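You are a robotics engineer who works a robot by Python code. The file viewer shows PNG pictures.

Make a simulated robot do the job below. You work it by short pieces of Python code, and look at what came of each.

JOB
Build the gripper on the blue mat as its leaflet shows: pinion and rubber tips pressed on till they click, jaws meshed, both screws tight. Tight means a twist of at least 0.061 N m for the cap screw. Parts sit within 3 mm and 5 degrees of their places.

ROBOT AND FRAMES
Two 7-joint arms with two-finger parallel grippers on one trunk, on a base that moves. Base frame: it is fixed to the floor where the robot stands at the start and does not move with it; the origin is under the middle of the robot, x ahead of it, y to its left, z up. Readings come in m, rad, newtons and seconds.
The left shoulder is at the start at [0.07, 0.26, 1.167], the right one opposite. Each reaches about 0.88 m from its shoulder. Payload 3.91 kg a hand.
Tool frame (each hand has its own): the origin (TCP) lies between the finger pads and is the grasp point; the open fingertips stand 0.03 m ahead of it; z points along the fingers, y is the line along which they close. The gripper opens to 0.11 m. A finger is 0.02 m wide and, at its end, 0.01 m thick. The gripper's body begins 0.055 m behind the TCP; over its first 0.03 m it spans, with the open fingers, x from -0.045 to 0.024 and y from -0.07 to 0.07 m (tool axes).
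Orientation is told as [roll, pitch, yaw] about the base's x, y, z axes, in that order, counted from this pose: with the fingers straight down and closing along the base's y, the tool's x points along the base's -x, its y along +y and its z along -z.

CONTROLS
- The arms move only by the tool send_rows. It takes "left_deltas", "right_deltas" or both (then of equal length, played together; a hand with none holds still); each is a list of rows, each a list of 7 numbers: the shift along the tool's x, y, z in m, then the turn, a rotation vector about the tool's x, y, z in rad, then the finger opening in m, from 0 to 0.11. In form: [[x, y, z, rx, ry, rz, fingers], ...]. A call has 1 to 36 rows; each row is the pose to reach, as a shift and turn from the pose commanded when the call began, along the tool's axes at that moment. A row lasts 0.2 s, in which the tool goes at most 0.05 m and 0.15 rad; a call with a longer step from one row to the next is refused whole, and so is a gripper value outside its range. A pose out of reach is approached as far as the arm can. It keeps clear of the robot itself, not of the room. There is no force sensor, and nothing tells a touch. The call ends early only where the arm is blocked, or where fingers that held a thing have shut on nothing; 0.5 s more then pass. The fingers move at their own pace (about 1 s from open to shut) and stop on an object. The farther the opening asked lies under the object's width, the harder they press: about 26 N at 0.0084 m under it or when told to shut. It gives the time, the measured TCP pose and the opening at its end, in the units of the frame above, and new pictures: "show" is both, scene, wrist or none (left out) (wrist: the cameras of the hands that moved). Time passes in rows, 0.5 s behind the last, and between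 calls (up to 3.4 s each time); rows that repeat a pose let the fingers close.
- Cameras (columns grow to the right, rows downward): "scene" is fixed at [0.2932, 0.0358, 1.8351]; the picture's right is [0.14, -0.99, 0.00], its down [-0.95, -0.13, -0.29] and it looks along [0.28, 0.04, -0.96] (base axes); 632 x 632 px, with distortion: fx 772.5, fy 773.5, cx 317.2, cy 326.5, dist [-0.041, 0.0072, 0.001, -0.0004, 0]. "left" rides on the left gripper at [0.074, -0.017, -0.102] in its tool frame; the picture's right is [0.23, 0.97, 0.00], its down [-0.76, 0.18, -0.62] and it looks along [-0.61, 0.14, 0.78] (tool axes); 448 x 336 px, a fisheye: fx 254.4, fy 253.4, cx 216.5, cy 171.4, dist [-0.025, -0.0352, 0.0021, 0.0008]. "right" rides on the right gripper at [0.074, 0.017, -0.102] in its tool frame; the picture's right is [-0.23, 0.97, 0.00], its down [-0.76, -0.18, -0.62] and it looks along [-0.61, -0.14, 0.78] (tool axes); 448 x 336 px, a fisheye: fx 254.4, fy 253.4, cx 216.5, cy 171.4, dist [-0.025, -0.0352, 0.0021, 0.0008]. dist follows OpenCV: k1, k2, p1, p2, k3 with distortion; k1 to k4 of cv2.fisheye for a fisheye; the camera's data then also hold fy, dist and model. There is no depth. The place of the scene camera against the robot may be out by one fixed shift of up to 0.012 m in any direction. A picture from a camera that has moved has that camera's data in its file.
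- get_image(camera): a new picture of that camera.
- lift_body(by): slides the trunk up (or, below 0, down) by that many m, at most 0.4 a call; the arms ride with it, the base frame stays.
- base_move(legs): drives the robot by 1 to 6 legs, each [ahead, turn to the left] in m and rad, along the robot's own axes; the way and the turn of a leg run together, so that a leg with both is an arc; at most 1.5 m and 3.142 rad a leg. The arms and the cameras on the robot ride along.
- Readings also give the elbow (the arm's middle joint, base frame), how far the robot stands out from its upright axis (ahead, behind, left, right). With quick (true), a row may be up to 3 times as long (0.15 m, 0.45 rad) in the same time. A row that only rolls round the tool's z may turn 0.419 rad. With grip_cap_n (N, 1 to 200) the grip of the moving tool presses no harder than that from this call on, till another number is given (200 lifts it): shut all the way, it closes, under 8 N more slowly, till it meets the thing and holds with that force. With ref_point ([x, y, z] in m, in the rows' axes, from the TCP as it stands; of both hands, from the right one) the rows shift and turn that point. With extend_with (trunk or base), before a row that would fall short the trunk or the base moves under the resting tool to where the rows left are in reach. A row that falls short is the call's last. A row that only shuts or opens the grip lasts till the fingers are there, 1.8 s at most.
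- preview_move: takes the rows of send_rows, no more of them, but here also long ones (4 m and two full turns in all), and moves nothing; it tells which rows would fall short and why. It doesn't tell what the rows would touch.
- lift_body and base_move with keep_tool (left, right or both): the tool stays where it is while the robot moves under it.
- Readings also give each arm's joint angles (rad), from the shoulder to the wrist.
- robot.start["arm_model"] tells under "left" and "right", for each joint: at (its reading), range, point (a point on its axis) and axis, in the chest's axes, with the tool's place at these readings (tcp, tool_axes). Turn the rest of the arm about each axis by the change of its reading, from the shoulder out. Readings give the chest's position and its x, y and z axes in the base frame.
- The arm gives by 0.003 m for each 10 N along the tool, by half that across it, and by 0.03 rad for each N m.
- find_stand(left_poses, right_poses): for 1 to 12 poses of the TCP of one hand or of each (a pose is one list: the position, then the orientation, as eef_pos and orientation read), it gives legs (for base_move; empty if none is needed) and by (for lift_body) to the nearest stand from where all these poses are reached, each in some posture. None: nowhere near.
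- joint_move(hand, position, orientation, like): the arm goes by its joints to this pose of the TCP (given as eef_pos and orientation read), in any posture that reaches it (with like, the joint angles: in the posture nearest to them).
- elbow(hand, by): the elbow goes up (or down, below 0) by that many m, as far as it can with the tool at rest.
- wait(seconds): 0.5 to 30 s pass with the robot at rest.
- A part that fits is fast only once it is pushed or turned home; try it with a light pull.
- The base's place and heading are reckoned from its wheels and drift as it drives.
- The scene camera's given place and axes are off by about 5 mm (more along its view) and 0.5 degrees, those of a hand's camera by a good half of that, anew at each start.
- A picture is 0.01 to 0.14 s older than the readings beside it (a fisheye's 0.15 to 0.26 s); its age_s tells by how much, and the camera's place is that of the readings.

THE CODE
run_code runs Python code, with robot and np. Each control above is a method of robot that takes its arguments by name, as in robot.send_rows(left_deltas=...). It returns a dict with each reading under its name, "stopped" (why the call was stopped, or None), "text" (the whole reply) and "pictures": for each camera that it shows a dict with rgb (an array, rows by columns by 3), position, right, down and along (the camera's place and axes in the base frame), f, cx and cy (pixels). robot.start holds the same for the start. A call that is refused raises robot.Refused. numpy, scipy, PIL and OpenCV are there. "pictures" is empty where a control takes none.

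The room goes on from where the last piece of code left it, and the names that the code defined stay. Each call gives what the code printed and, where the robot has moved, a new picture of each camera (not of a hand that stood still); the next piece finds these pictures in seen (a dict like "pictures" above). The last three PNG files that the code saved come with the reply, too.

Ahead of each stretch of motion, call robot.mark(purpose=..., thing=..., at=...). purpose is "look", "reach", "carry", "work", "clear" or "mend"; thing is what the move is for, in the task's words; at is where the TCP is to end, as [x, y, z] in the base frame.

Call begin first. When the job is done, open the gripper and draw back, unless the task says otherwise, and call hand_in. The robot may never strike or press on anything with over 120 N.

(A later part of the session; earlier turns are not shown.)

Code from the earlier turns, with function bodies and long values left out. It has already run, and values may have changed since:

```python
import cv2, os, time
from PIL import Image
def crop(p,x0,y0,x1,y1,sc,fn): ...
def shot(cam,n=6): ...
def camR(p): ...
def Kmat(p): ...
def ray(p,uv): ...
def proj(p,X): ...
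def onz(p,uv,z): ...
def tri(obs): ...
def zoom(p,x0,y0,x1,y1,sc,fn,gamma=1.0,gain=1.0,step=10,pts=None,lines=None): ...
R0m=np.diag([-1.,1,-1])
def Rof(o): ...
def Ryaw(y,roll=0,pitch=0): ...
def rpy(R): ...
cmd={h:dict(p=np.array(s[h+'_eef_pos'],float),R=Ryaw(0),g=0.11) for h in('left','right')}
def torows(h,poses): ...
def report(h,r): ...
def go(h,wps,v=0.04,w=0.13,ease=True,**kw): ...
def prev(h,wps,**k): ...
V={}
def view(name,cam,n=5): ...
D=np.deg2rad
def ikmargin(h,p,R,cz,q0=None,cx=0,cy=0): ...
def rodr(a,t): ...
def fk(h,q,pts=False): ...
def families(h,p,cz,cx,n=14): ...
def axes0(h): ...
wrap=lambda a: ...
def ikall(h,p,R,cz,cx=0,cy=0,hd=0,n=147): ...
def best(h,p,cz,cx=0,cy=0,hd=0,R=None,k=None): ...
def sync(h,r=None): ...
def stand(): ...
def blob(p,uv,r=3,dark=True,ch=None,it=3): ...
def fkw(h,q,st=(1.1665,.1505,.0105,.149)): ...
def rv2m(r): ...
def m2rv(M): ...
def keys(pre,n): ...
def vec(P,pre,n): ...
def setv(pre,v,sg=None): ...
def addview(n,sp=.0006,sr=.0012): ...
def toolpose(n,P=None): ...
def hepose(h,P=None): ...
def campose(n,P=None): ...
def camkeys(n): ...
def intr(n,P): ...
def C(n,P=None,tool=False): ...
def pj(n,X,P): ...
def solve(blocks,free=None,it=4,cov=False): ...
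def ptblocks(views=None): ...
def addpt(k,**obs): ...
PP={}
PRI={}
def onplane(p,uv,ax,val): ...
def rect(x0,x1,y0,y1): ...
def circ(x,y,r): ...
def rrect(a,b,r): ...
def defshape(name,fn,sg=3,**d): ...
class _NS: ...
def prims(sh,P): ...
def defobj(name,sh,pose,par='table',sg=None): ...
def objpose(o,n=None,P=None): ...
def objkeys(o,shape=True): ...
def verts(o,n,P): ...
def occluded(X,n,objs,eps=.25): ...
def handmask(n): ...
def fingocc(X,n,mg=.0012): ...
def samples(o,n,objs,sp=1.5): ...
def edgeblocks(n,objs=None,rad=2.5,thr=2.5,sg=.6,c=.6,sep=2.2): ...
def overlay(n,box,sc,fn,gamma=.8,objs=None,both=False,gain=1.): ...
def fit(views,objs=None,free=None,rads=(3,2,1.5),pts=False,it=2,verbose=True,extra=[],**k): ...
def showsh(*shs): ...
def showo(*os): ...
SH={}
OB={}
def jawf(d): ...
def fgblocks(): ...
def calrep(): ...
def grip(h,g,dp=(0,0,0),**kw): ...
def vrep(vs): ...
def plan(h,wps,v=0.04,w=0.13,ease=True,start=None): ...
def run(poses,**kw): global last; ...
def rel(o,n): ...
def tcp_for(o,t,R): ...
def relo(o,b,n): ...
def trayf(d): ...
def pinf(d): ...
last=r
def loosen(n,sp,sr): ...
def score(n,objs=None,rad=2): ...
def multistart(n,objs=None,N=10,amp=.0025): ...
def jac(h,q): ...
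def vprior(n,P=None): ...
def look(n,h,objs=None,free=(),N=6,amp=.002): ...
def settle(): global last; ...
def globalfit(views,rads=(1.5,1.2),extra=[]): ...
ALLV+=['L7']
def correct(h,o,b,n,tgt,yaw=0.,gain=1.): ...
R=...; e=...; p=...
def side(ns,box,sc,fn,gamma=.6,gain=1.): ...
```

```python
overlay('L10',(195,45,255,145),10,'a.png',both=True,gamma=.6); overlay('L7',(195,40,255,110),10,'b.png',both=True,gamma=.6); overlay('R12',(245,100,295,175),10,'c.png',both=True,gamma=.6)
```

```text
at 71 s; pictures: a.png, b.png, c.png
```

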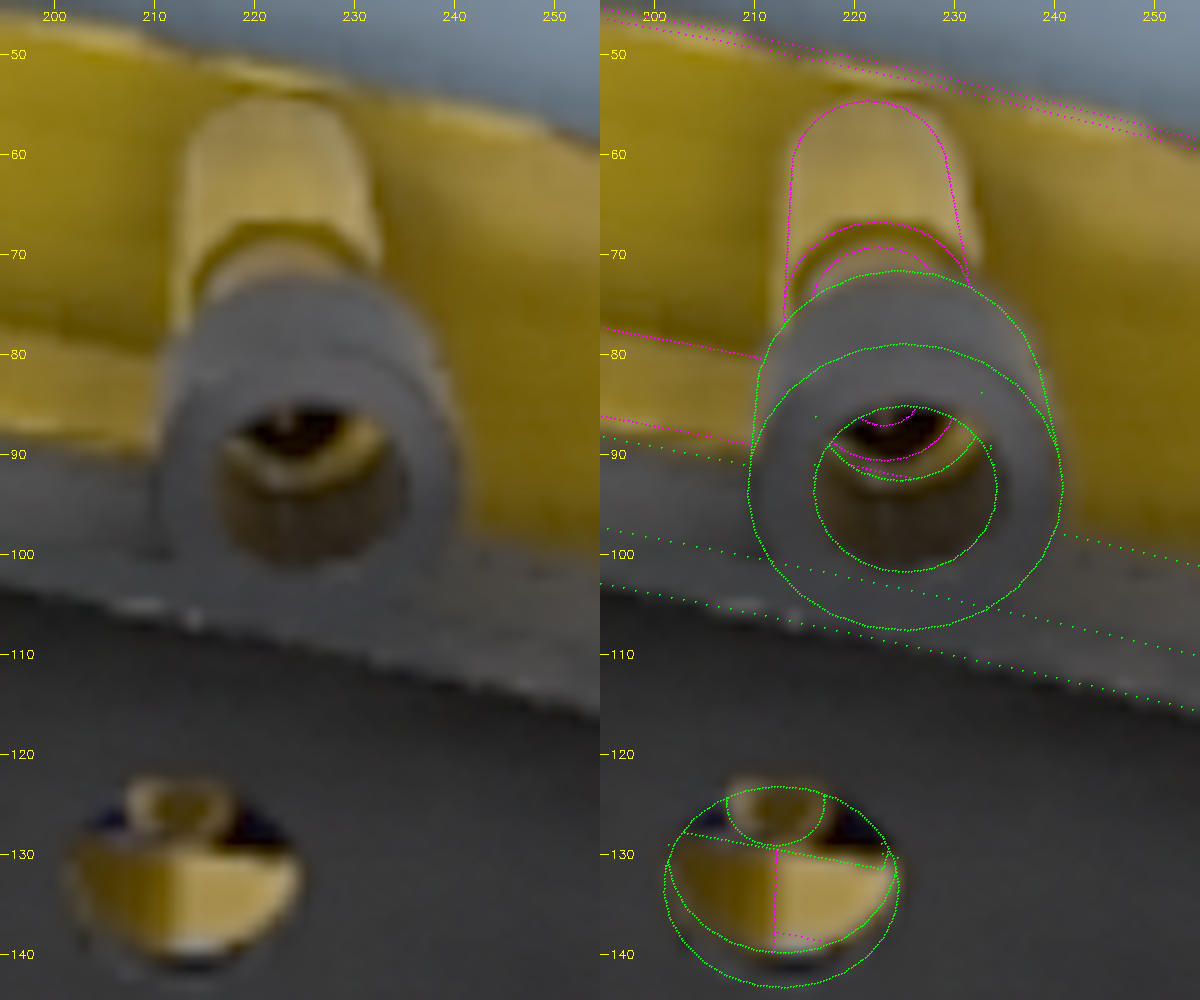

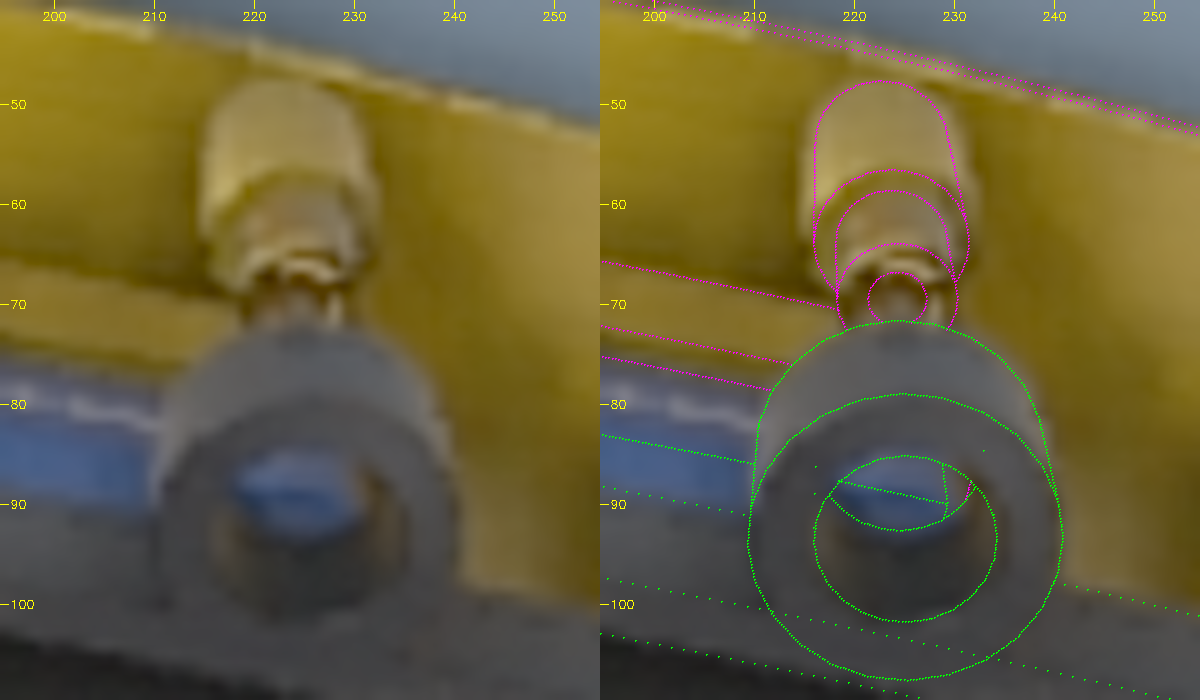

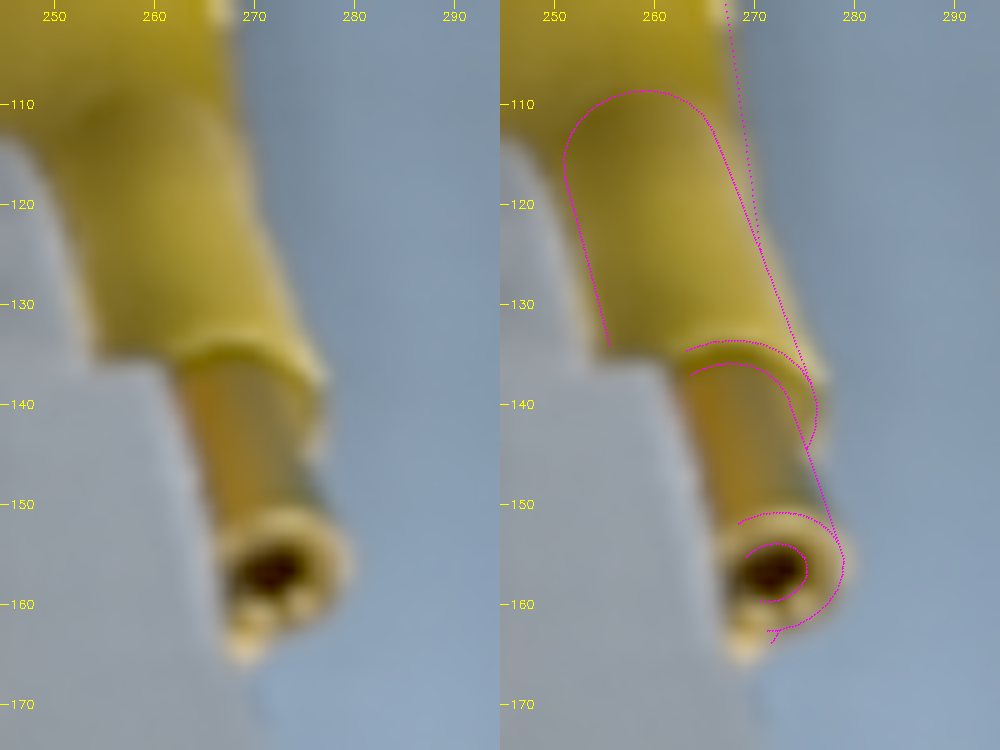

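```python
go('left',[(cmd['left']['p']+[0,.0002,-.003],None,None)],v=.001,ease=False); settle()
look('L11','left',N=3,amp=.001,free=['trayH']); e=relo('trayH','base','L11'); print(e*1e3); overlay('L11',(195,45,255,145),10,'a.png',both=True,gamma=.6)
```

```text
4 rows left t 72.0 pos [0.5481, 0.073, 0.8935] ori [-0.003, 0.002, 3.073] gap 0.0992 | err mm [ 0.07 -1.39  5.7 ] mrad [ 2.9 -2.2 -3.7] | stopped: None
   q [1.901, -0.068, -2.021, 1.957, -1.018, 0.138, 0.199] chest z 1.1675
scores [569, 567, 567]
L11/base 238 0.30; L11/servo 22 0.38; L11/jawB0 204 0.26; L11/trayH 967 0.25; L11/pin0 77 0.20
L11 tool [548.03  72.74 892.79] [ -0.27   0.09 176.08] off [ 0.   -1.65  4.99  4.55 -1.85 -3.52] prior [ 0.18 -0.32  5.3   3.84 -1.08 -2.87]
trayH [ -0.07  -0.4  -33.66] deg [ 0.53  0.23 90.34] sd [0.06 0.03 0.08 1.7  1.57 0.95]
[ 0.6459  0.2234 59.5143  5.5087 -4.618  -1.4992]
at 72 s; pictures: scene, a.png
```

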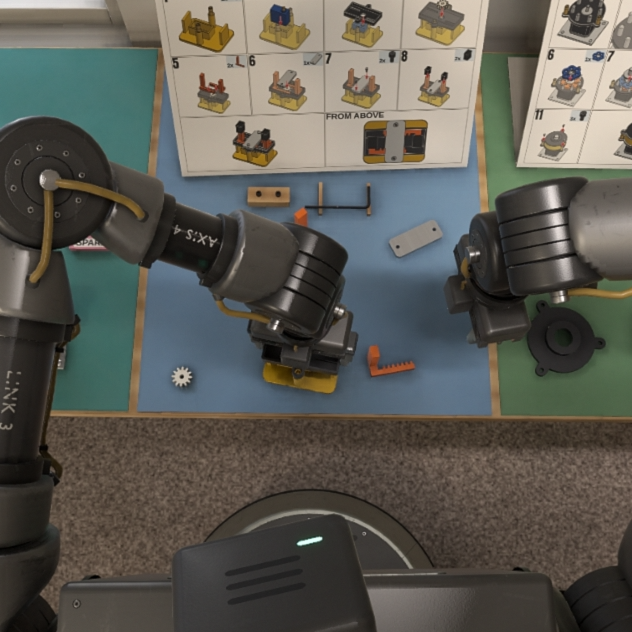

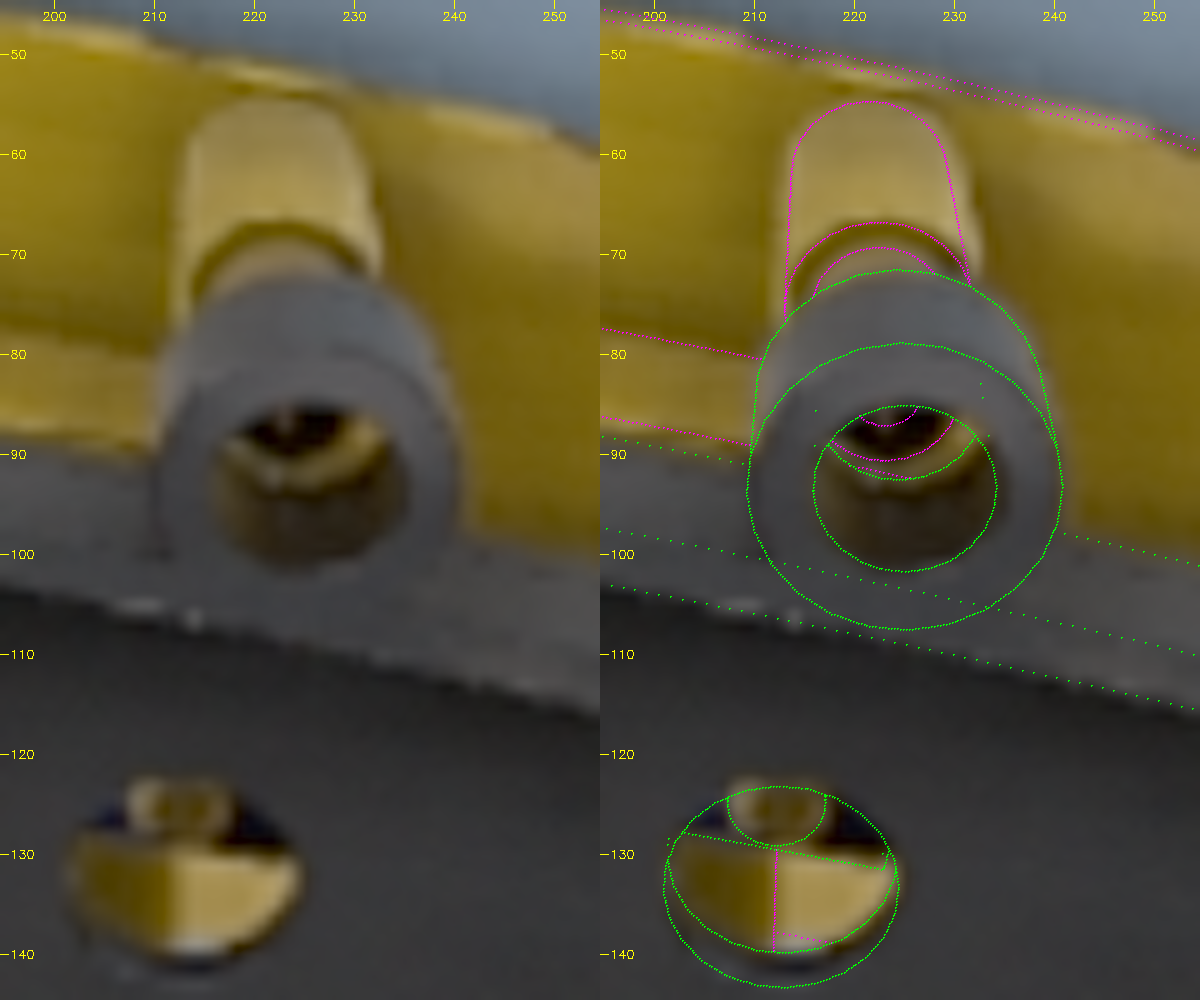

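```python
def objpose(o,n=None,P=None):
    P=P or PP; x=vec(P,'o:'+o,6); par=OB[o]['par']; t=x[:3].copy(); R=rv2m([x[3],x[4],0])@rodr([0,0,1],x[5])
    if 'pre' in OB[o]: R=R@OB[o]['pre']
    if par=='table': t[2]+=P['zt:0']; return t,R
    if par=='world': return t,R
    if par in('left','right'):
        a,B=toolpose(V[n].get('tools',{}).get(par,n),P); B=B@R0m
    else: a,B=objpose(par,n,P)
    return a+B@t,B@R
S5=view('S5','scene',10); S5['tools']={'left':'L11'}; S5['objs']=['base','trayH','jawB0']; S5['excl']=[[(240,300),(360,300),(360,355),(310,352),(309,367),(281,363),(280,344),(240,340)]]
V['R19']['tools']={'left':'L11'}; V['R19']['objs']=['base','trayH','jawB0','cover0','jawA0']; V['R19']['excl']=[[(227,181),(248,183),(252,212),(227,212)]]
overlay('S5',(283,355,318,392),20,'a.png',both=True,gamma=.6); overlay('R19',(190,155,265,215),9,'b.png',both=True,gamma=.6);overlay('S5',(255,335,350,400),14,'c.png',gamma=.6)
```

```text
at 72 s; pictures: a.png, b.png, c.png
```

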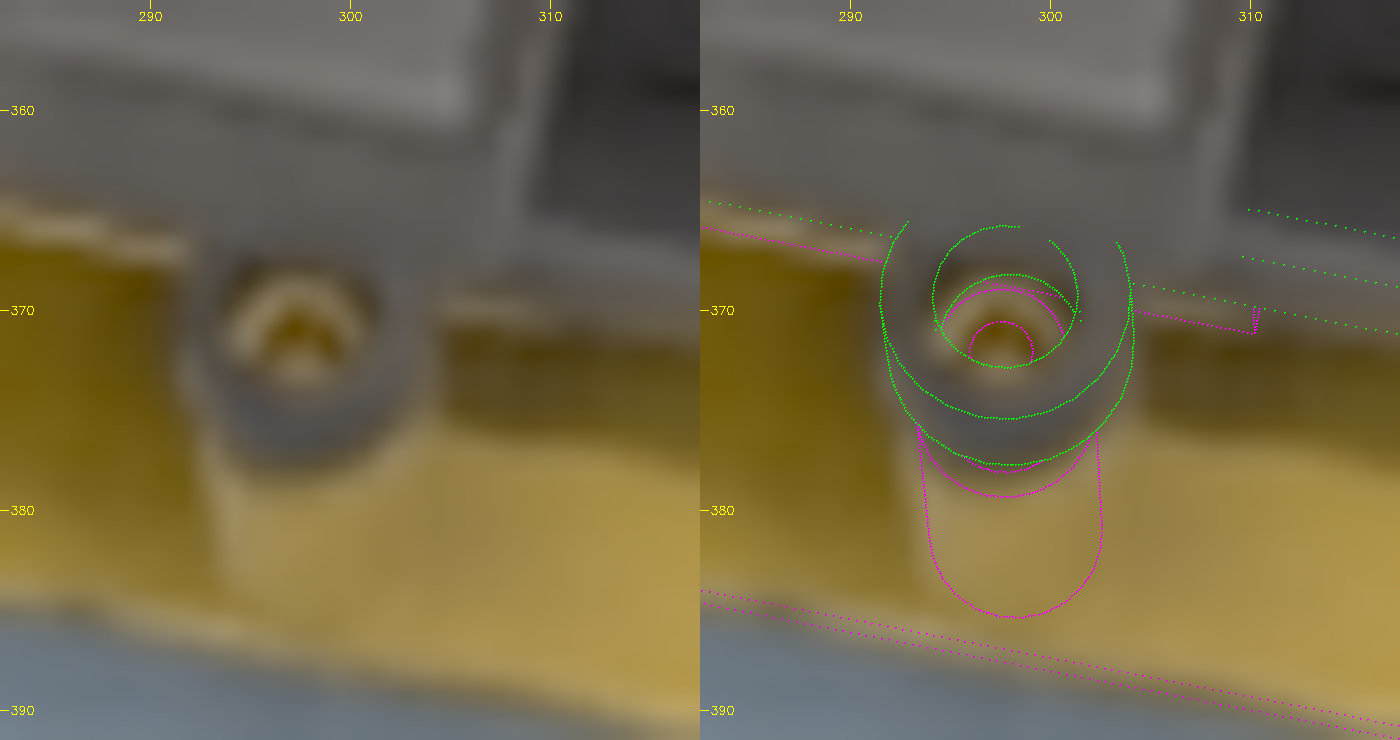

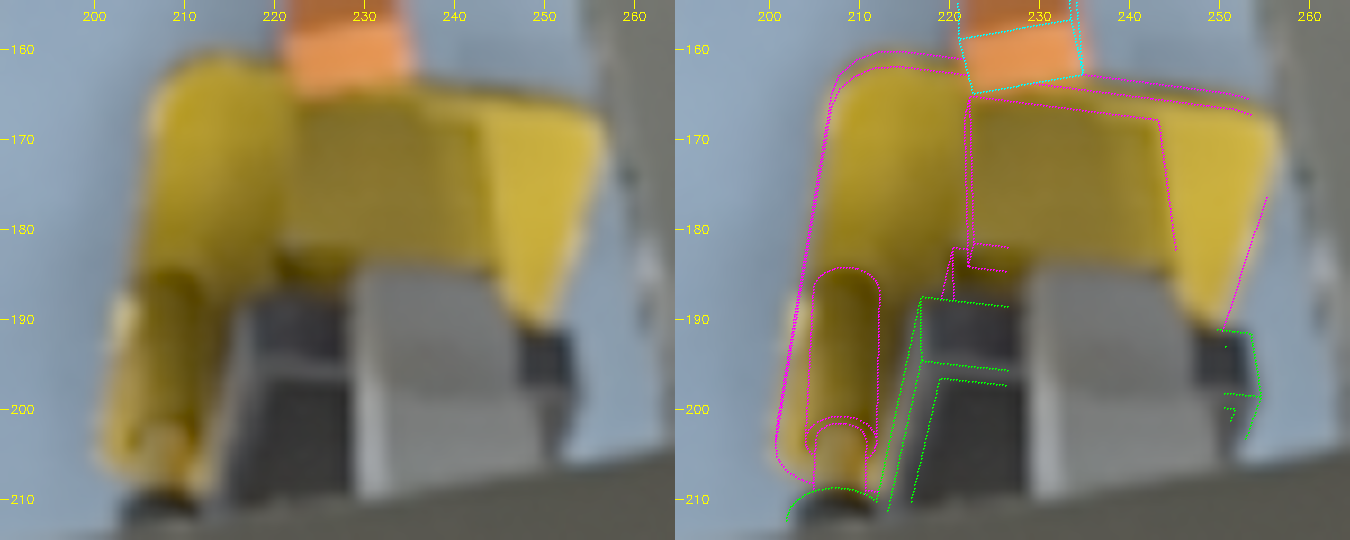

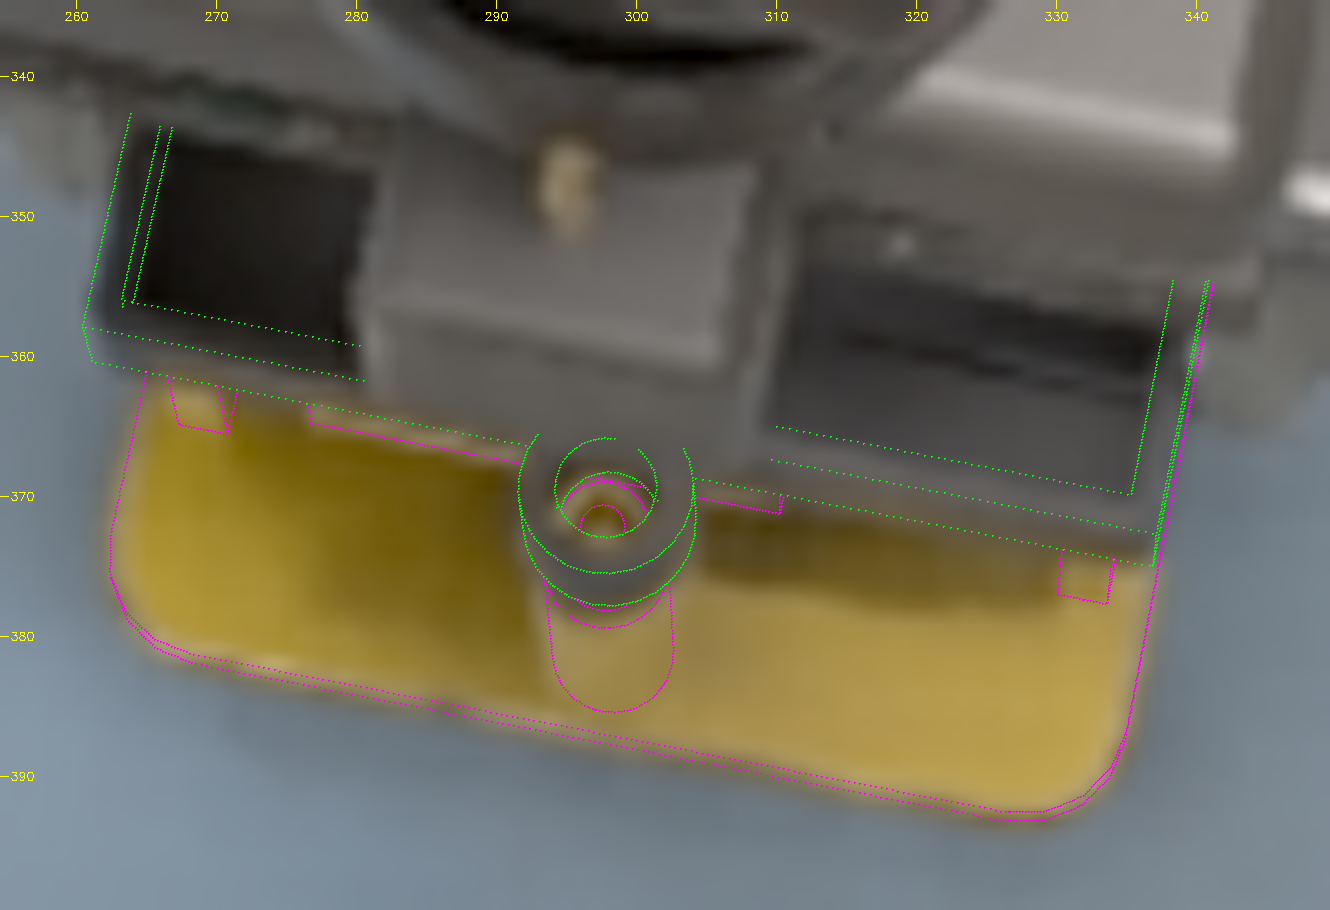

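```python
p0=cmd['left']['p']
go('left',[(p0+[0.0004,-.0006,.004],None,None),(p0+[0.001,-.0006,.004],None,None)],v=.0012,ease=False); settle()
look('L12','left',N=3,amp=.001); e=relo('trayH','base','L12'); print(e*1e3); overlay('L12',(195,45,255,145),10,'a.png',both=True,gamma=.6)
```

```text
4 rows left t 73.7 pos [0.5495, 0.0744, 0.8923] ori [-0.003, 0.0, 3.073] gap 0.0992 | err mm [0.47 0.61 0.5 ] mrad [ 3.  -0.2 -3.7] | stopped: None
   q [1.901, -0.068, -2.023, 1.958, -1.019, 0.136, 0.199] chest z 1.167
scores [536, 536, 364]
L12/base 208 0.27; L12/servo 26 0.53; L12/jawB0 203 0.28; L12/trayH 976 0.25; L12/pin0 78 0.19
L12 tool [548.99  73.57 891.5 ] [ -0.35  -0.01 176.06] off [-0.04 -0.22 -0.3   6.1  -0.22 -3.89] prior [-0.13  0.91 -0.28  4.87 -1.88 -3.44]
[-0.2911  1.0677 58.2312  3.7956 -3.1687 -1.8676]
at 74 s; pictures: scene, a.png
```

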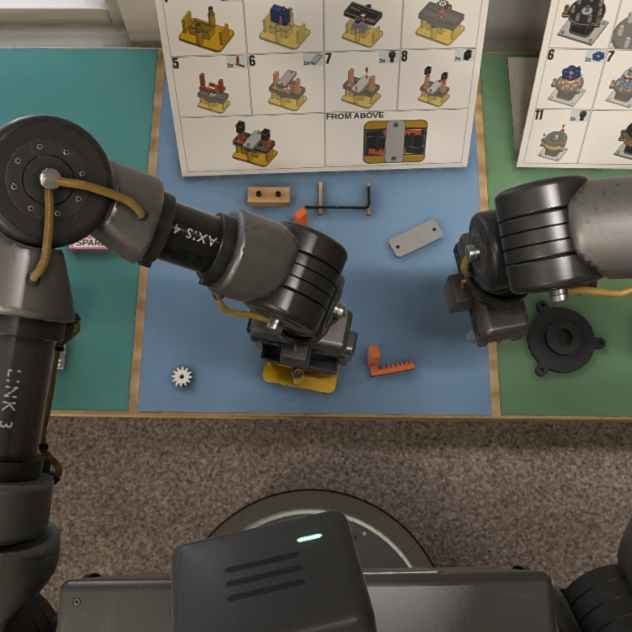

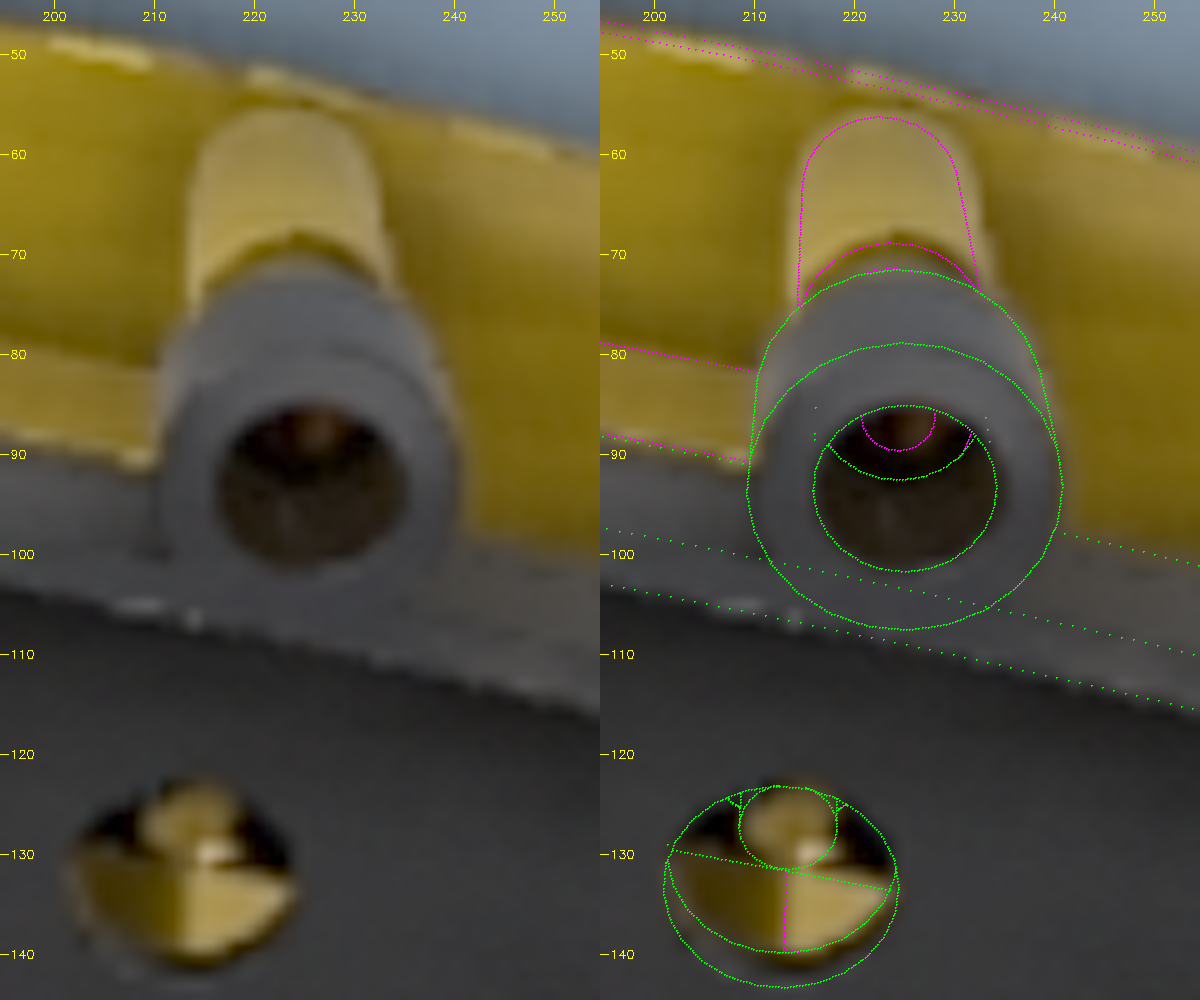

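```python
p0=cmd['left']['p']
go('left',[(p0+[0,0,-.008],None,None)],v=.004)
assert last['left_eef_pos'][2]-cmd['left']['p'][2]<.003
go('left',[(p0+[0,0,-.0175],None,None)],v=.004); settle()
look('L13','left',N=3,amp=.001); e=relo('trayH','base','L13'); print(e*1e3); overlay('L13',(110,30,330,200),5,'a.png',gamma=.6); overlay('L13',(185,65,255,195),8,'b.png',both=True,gamma=.6)
```

```text
6 rows left t 75.7 pos [0.5488, 0.0725, 0.8846] ori [-0.003, 0.002, 3.071] gap 0.0992 | err mm [-0.23 -1.29  0.8 ] mrad [ 2.9 -2.2 -5.7] | stopped: None
   q [1.883, -0.073, -2.032, 1.951, -1.018, 0.12, 0.194] chest z 1.1671
6 rows left t 77.0 pos [0.5496, 0.0737, 0.8771] ori [-0.004, 0.002, 3.071] gap 0.0992 | err mm [ 0.57 -0.09  2.8 ] mrad [ 3.9 -2.3 -5.7] | stopped: None
   q [1.871, -0.08, -2.053, 1.944, -1.002, 0.106, 0.19] chest z 1.1681
scores [553, 550, 549]
L13/base 201 0.35; L13/servo 55 0.27; L13/jawB0 225 0.28; L13/trayH 937 0.25; L13/pin0 82 0.24
L13 tool [548.87  73.71 875.92] [ -0.36   0.05 176.04] off [-0.17 -0.08  1.62  6.27 -1.28 -4.19] prior [-0.07  0.7   1.53  5.08 -1.79 -4.16]
[-0.4336  0.9733 42.6501  4.8384 -2.9345 -2.1731]
at 78 s; pictures: scene, left, a.png, b.png
```

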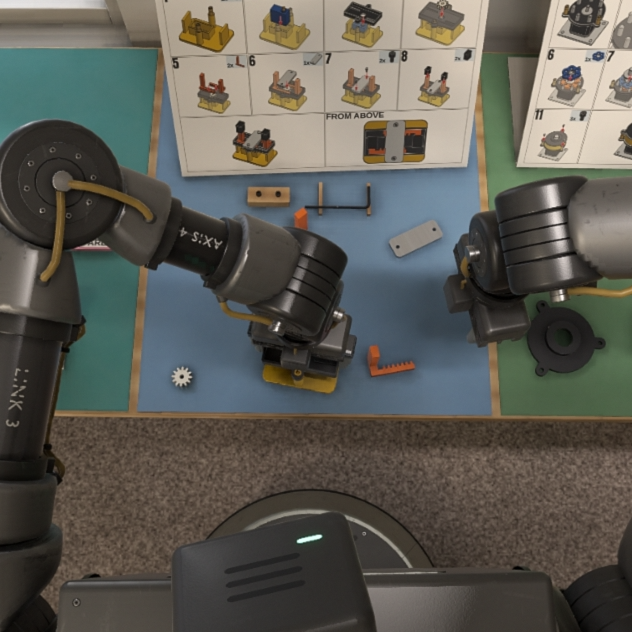

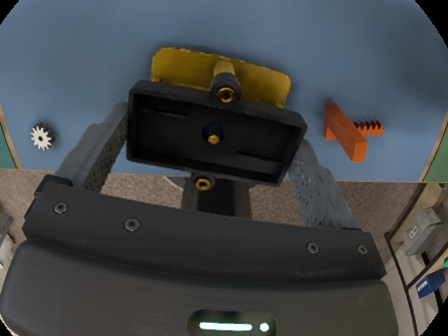

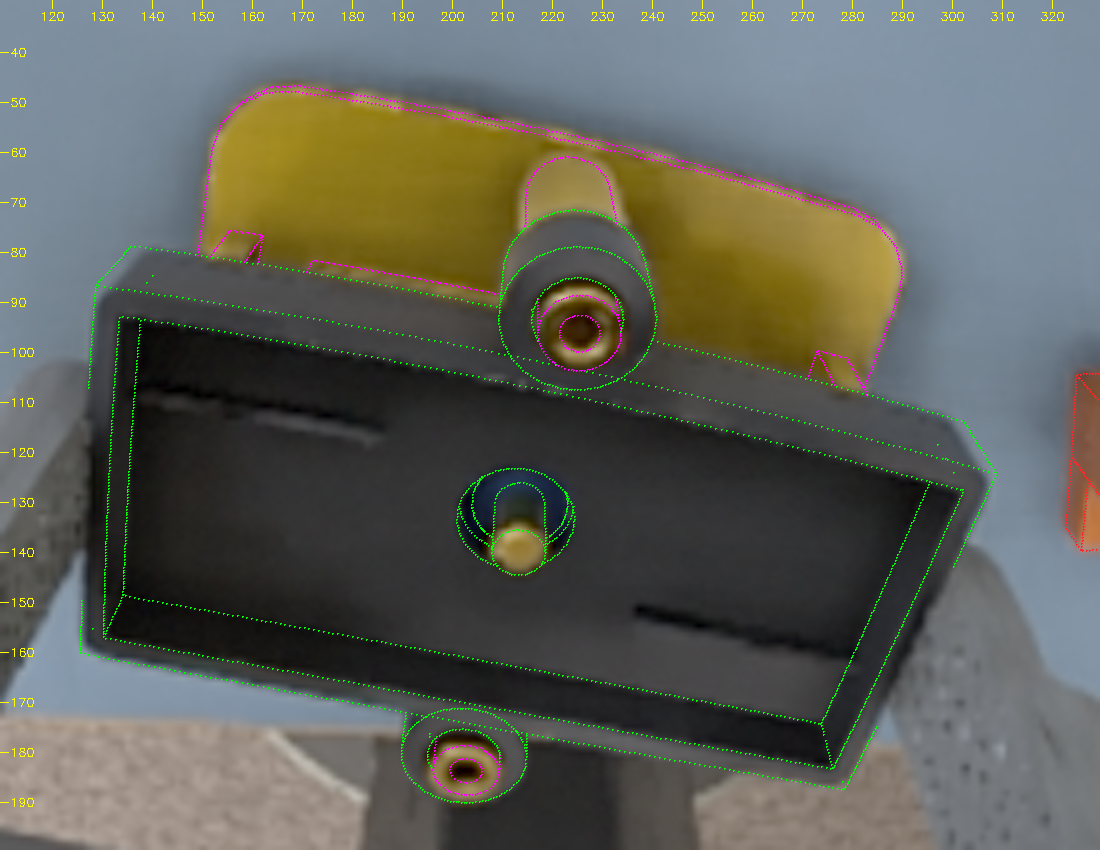

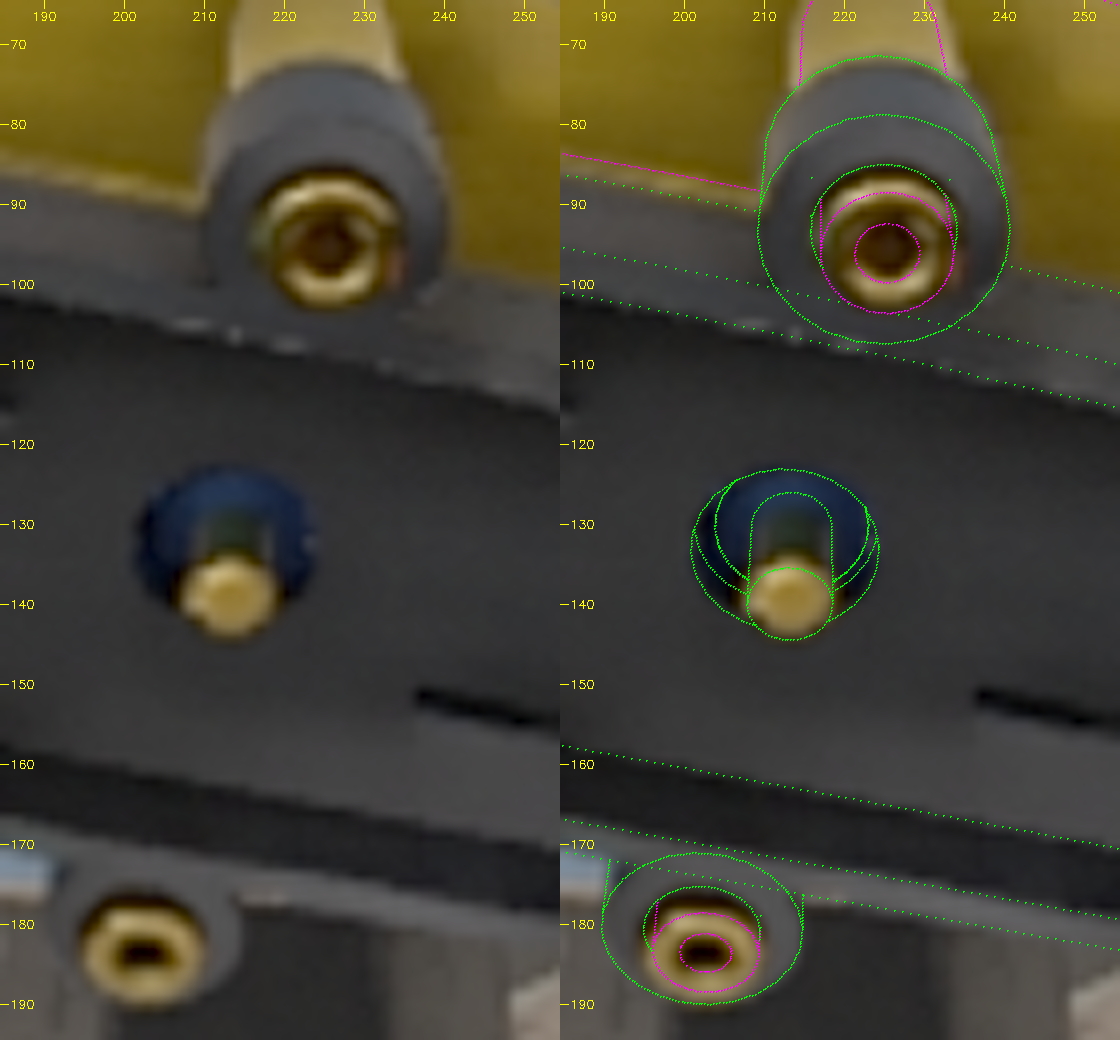

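```python
robot.mark(purpose='clear',thing='rail tray',at=[0.549,0.0738,0.915])
grip('left',.11,(0,0,.0012))
go('left',[(cmd['left']['p']+[0,0,.04],None,None)],v=.03); settle()
defobj('tray','tray',[0,0,.0411,0,0,0],'base',[.0004,.0004,.0003,.002,.002,.01]); CUR=['base','servo','tray','cover0','jawB0','jawA0','pin0']
look('L14','left',free=['tray']); overlay('L14',(110,10,330,170),5,'a.png',gamma=.6)
def rectify(n,uv,XY,fn,sc=10):
    c=C(n); d=ray(c,uv)@camR(c); H,_=cv2.findHomography(np.array(XY,float),d[:,:2]/d[:,2:])
    xs=np.arange(-55,55,1/sc); ys=np.arange(42,-42,-1/sc); X,Y=np.meshgrid(xs,ys); q=np.c_[X.ravel(),Y.ravel(),np.ones(X.size)]@H.T; q/=q[:,2:]
    u=proj(c,q@camR(c).T+c['position']).reshape(*X.shape,2).astype(np.float32); o=np.clip(cv2.remap(c['f32'],u[...,0],u[...,1],cv2.INTER_CUBIC),0,255).astype(np.uint8)
    for x in range(-50,51,5):
        for y in(24,-24,0): a=int((x+55)*sc); b=int((42-y)*sc); cv2.line(o,(a,b-6),(a,b+6),(0,255,255),1); cv2.putText(o,str(x),(a-10,b-9),0,.35,(0,255,255),1)
    Image.fromarray(o).save(fn)
zoom(V['R3'],0,100,100,230,8,'c.png')
rectify('R4',[(52.8,123),(13.3,163.3),(25.3,89.8),(74.8,162.3),(45.6,194.6),(-6.5,122.5)][:5],[(0,-30),(0,30),(50,-24.5),(-50,-24.5),(-50,24.5)],'b.png')
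```

```text
2 rows left t 78.3 pos [0.5498, 0.0734, 0.874] ori [-0.004, -0.001, 3.078] gap 0.1099 | err mm [ 0.77 -0.39 -1.5 ] mrad [4.1 0.7 1.3] | stopped: None
   q [1.868, -0.08, -2.054, 1.943, -1.002, 0.103, 0.197] chest z 1.1682
5 rows left t 79.5 pos [0.5477, 0.0745, 0.9156] ori [-0.004, 0.001, 3.078] gap 0.1099 | err mm [-1.33  0.71  0.1 ] mrad [ 3.9 -1.3  1.3] | stopped: None
   q [1.946, -0.056, -1.988, 1.976, -1.031, 0.182, 0.22] chest z 1.1683
scores [427, 425, 425, 421, 391, 361]
L14/base 137 0.36; L14/servo 47 0.58; L14/tray 800 0.21; L14/jawB0 172 0.24; L14/pin0 72 0.22
L14 tool [548.37  72.94 914.56] [ -0.43  -0.02 176.5 ] off [-0.67 -0.85 -0.94  7.49 -0.11  3.75] prior [-0.71  0.71 -0.39  5.6  -1.15  3.78]
tray [ 0.01  0.43 41.82] deg [ 0.02 -0.05  0.16] sd [0.07 0.09 0.14 1.64 1.64 1.14]
at 80 s; pictures: scene, left, a.png, c.png, b.png
```

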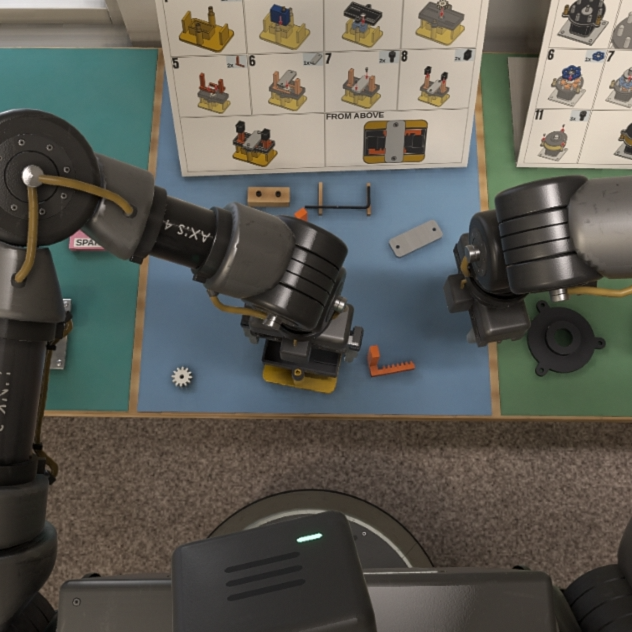

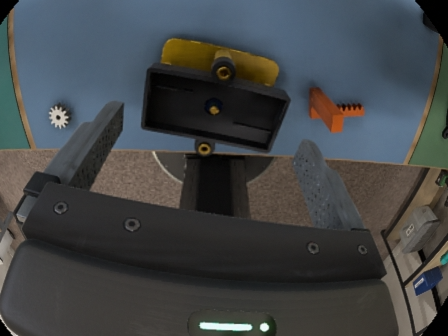

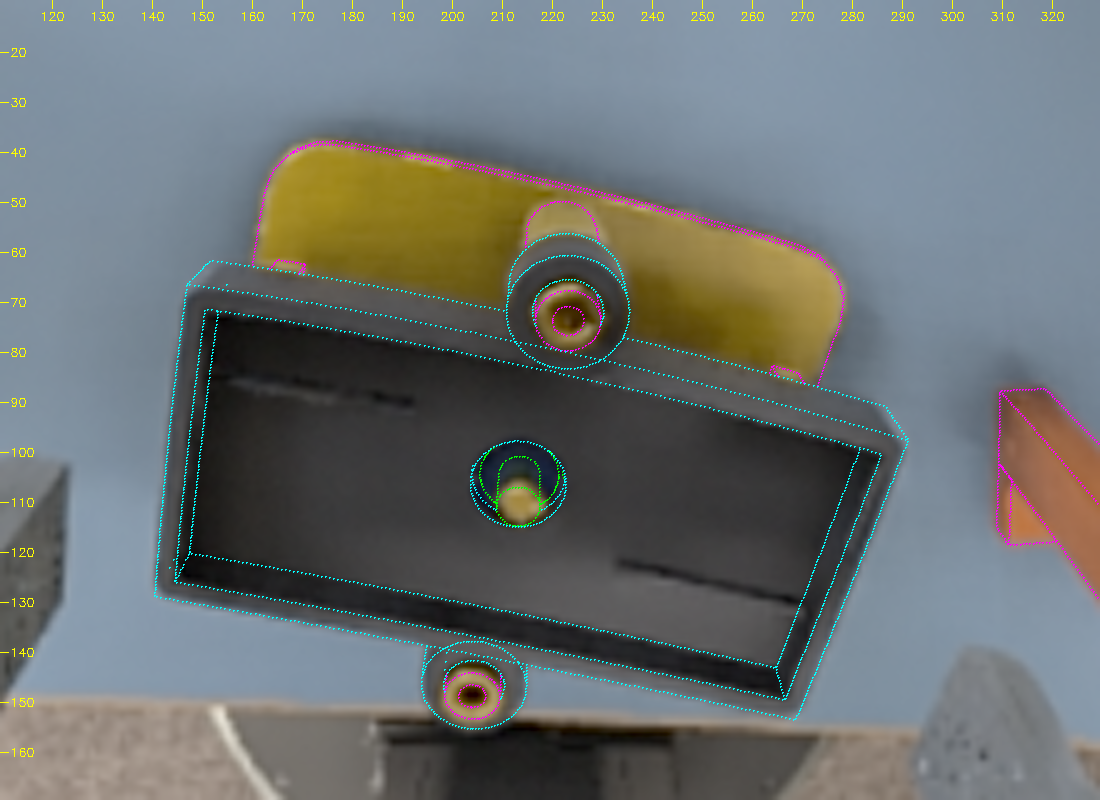

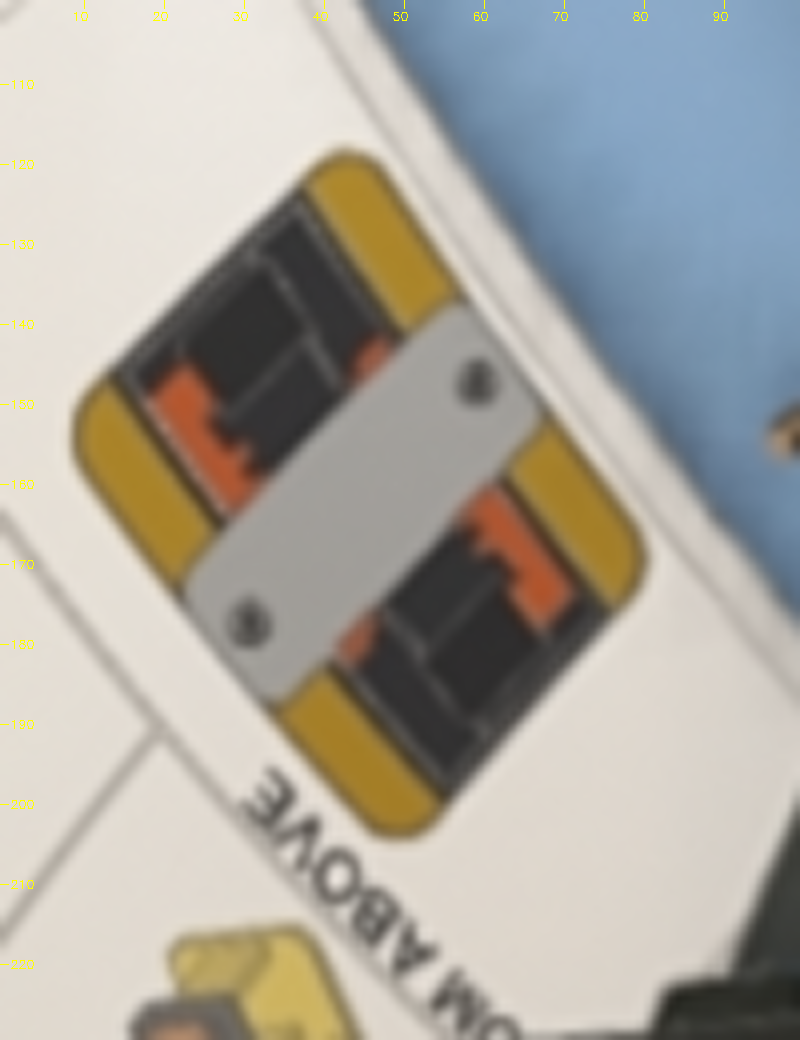

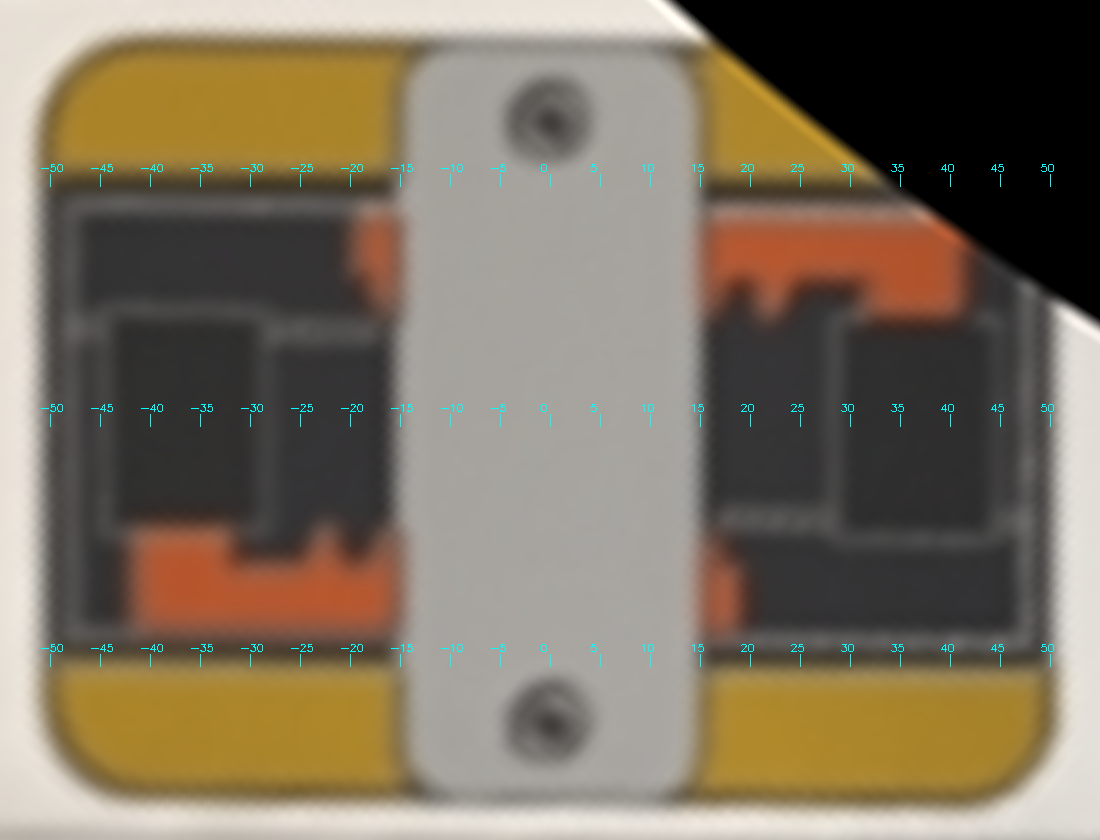

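```python
robot.mark(purpose='reach',thing='pinion',at=[0.503,0.2335,0.833])
go('left',[([0.51,0.215,0.905],Ryaw(D(197)),.06),([0.503,0.2335,0.885],Ryaw(D(200.1)),.05),([0.503,0.2335,0.853],None,.042)],v=.035); settle()
look('L15','left'); S6=view('S6','scene'); S6['objs']=['base','servo','tray','jawB0','jawA0','cover0']
CON=[(lambda P:(lambda a,b:b[1].T@(a[0]-b[0])-[0,0,P['s:base:ph']])(objpose('trayH','L13',P),objpose('base','L13',P)),keys('v:L13',6)+objkeys('trayH',False)+objkeys('base'),np.array([.0003,.0003,.0001]),1.),
     (lambda P:np.array([objpose('trayH','L10',P)[0][2]-P['zt:0']-P['s:base:qh'],P['o:tray:2']-P['s:base:ph'],P['s:base:wh']-P['s:base:ph']]),keys('v:L10',6)+objkeys('trayH',False)+objkeys('base')+['o:tray:2'],.0001,1.)]
PRI['o:tray:2']=(.0411,.002)
ALLV+=['L8','L10','L11','L13','L14','L15','S5','S6']
globalfit(ALLV,(1.5,1.2,1.2),CON); showo('base','servo','tray','trayH','pin0'); showsh(*SH); vrep(ALLV[-8:])
print(rel('pin0','L15')*1e3); overlay('L15',(170,80,260,150),7,'a.png',both=True); overlay('S6',(250,315,360,405),6,'b.png',both=True,gamma=.6)
```

```text
10 rows left t 82.2 pos [0.5017, 0.2321, 0.8515] ori [0.0, -0.001, -2.788] gap 0.0437 | err mm [-1.3 -1.4 -1.5] mrad [-0.3  0.9  2.8] | stopped: None
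   q [1.829, 0.333, -2.171, 2.281, -1.019, -0.126, 0.468] chest z 1.1675
scores [794, 793, 759, 729, 648, 578]
L15/base 269 0.39; L15/servo 20 0.49; L15/tray 313 0.20; L15/jawB0 27 0.26; L15/pin0 153 0.31
L15 tool [502.5  233.02 851.41] [  -0.13   -0.04 -159.77] off [-0.5  -0.48 -1.59  1.87  1.41  2.27] prior [-1.   -0.77 -0.78  0.56  1.36  2.12]
zt 0.8003106662816974 0.0007532732695978378 fg [ 9.5082 30.8989  0.6255]
sc [ -2.3  -10.44  -9.42  -4.65  -5.52  -5.39] [1.15 1.07 1.37 0.98 1.16 1.21]
he:left [ 0.73  1.86  0.85 -2.13 -4.88  0.38] [0.31 0.27 0.68 0.97 1.11 1.51]
he:right [ 0.98 -0.02 -0.62 -0.62 -1.58 -3.94] [0.29 0.21 0.72 0.81 0.88 1.47]
[-0.9482  0.1445 -0.6388 -1.1297 -0.5429 -0.6798  0.1431] [ 0.927  -1.0847  0.1895 -0.7536 -0.6695  0.7685  0.5268]
base [548.46  74.31   0.  ] deg [  0.     0.   -93.48] sd [0.26 0.2  0.   0.   0.   1.34]
servo [ 0.04 -0.06  5.59] deg [0.08 0.47 0.62] sd [0.21 0.15 0.17 4.1  5.29 3.5 ]
tray [-0.16  0.25 41.55] deg [0.06 0.01 0.11] sd [0.05 0.05 0.1  1.5  1.18 1.03]
trayH [  0.24  -0.18 -34.16] deg [ 0.5   0.12 90.28] sd [0.23 0.17 0.67 1.17 1.47 1.53]
pin0 [503.4  233.24   0.  ] deg [  0.     0.   -85.14] sd [0.33 0.29 0.   0.   0.   3.56]
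base {'a': 50.04, 'b': 37.89, 'r': 10.11, 't': 4.39, 'wx': 43.46, 'wt': 2.42, 'wy': 15.86, 'wh': 41.47, 'py': 30.05, 'pr': 5.86, 'ph': 41.54, 'qr': 4.32, 'hr': 1.99, 'qh': 58.08, 'kx': -10.13, 'ka': 20.73, 'kb': 10.5, 'kt': 2.52, 'kh': 25.08}
servo {'a': 29.83, 'c': 9.37, 'b': 9.62, 'h': 35.02, 'r1': 5.9, 'h1': 35.16, 'r2': 3.09, 'h2': 46.4}
cover {'a': 38.24, 'b': 15.29, 'r': 6.36, 'p': 30.03, 'hr': 1.96, 't': 6.17}
jaw {'a': 4.69, 'b': 7.5, 'h': 56.77, 't': 7.91, 'y0': 21.28, 'yr': 14.19, 'yt': 10.51, 'L': 54.91, 't0': 13.96, 'pt': 6.29, 'wr': 2.46, 'wt': 0.97}
tray {'a': 49.83, 'b': 24.53, 'ia': 46.95, 'ib': 21.39, 'h': 13.51, 't': 4.25, 'hr': 7.04, 'p': 30.01, 'er': 7.96, 'eh': 4.62, 'ez': 13.59}
pin {'rr': 9.44, 'rt': 13.7, 'wr': 2.08, 'wt': 0.6, 'hr': 2.52, 't': 7.9}
L8 [ 0.54  0.4  -0.34  4.39 -2.67  0.12] [ 0.48  0.54 -0.09  4.19 -3.27  0.  ]
L10 [ 0.16 -1.07  1.95  5.01 -1.72 -2.63] [ 0.11 -0.63  2.28  5.11 -1.52 -2.3 ]
L11 [ 0.25 -1.08  5.25  3.25 -1.81 -2.52] [ 0.42 -0.52  5.3   3.4  -1.33 -1.87]
L13 [-0.1   0.36  1.78  5.48 -2.03 -3.16] [ 0.18  0.5   1.51  4.66 -2.06 -3.16]
L14 [-0.39 -0.05 -0.46  5.11 -0.69  5.11] [-0.47  0.5  -0.38  5.13 -1.38  4.77]
L15 [-0.38 -0.54 -1.55  0.29  0.81  3.94] [-0.7  -0.87 -0.85  0.42  0.97  3.13]
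[  -0.8578    0.0398  -51.1365    0.5498    0.6587 1300.8801]
at 83 s; pictures: scene, left, a.png, b.png
```

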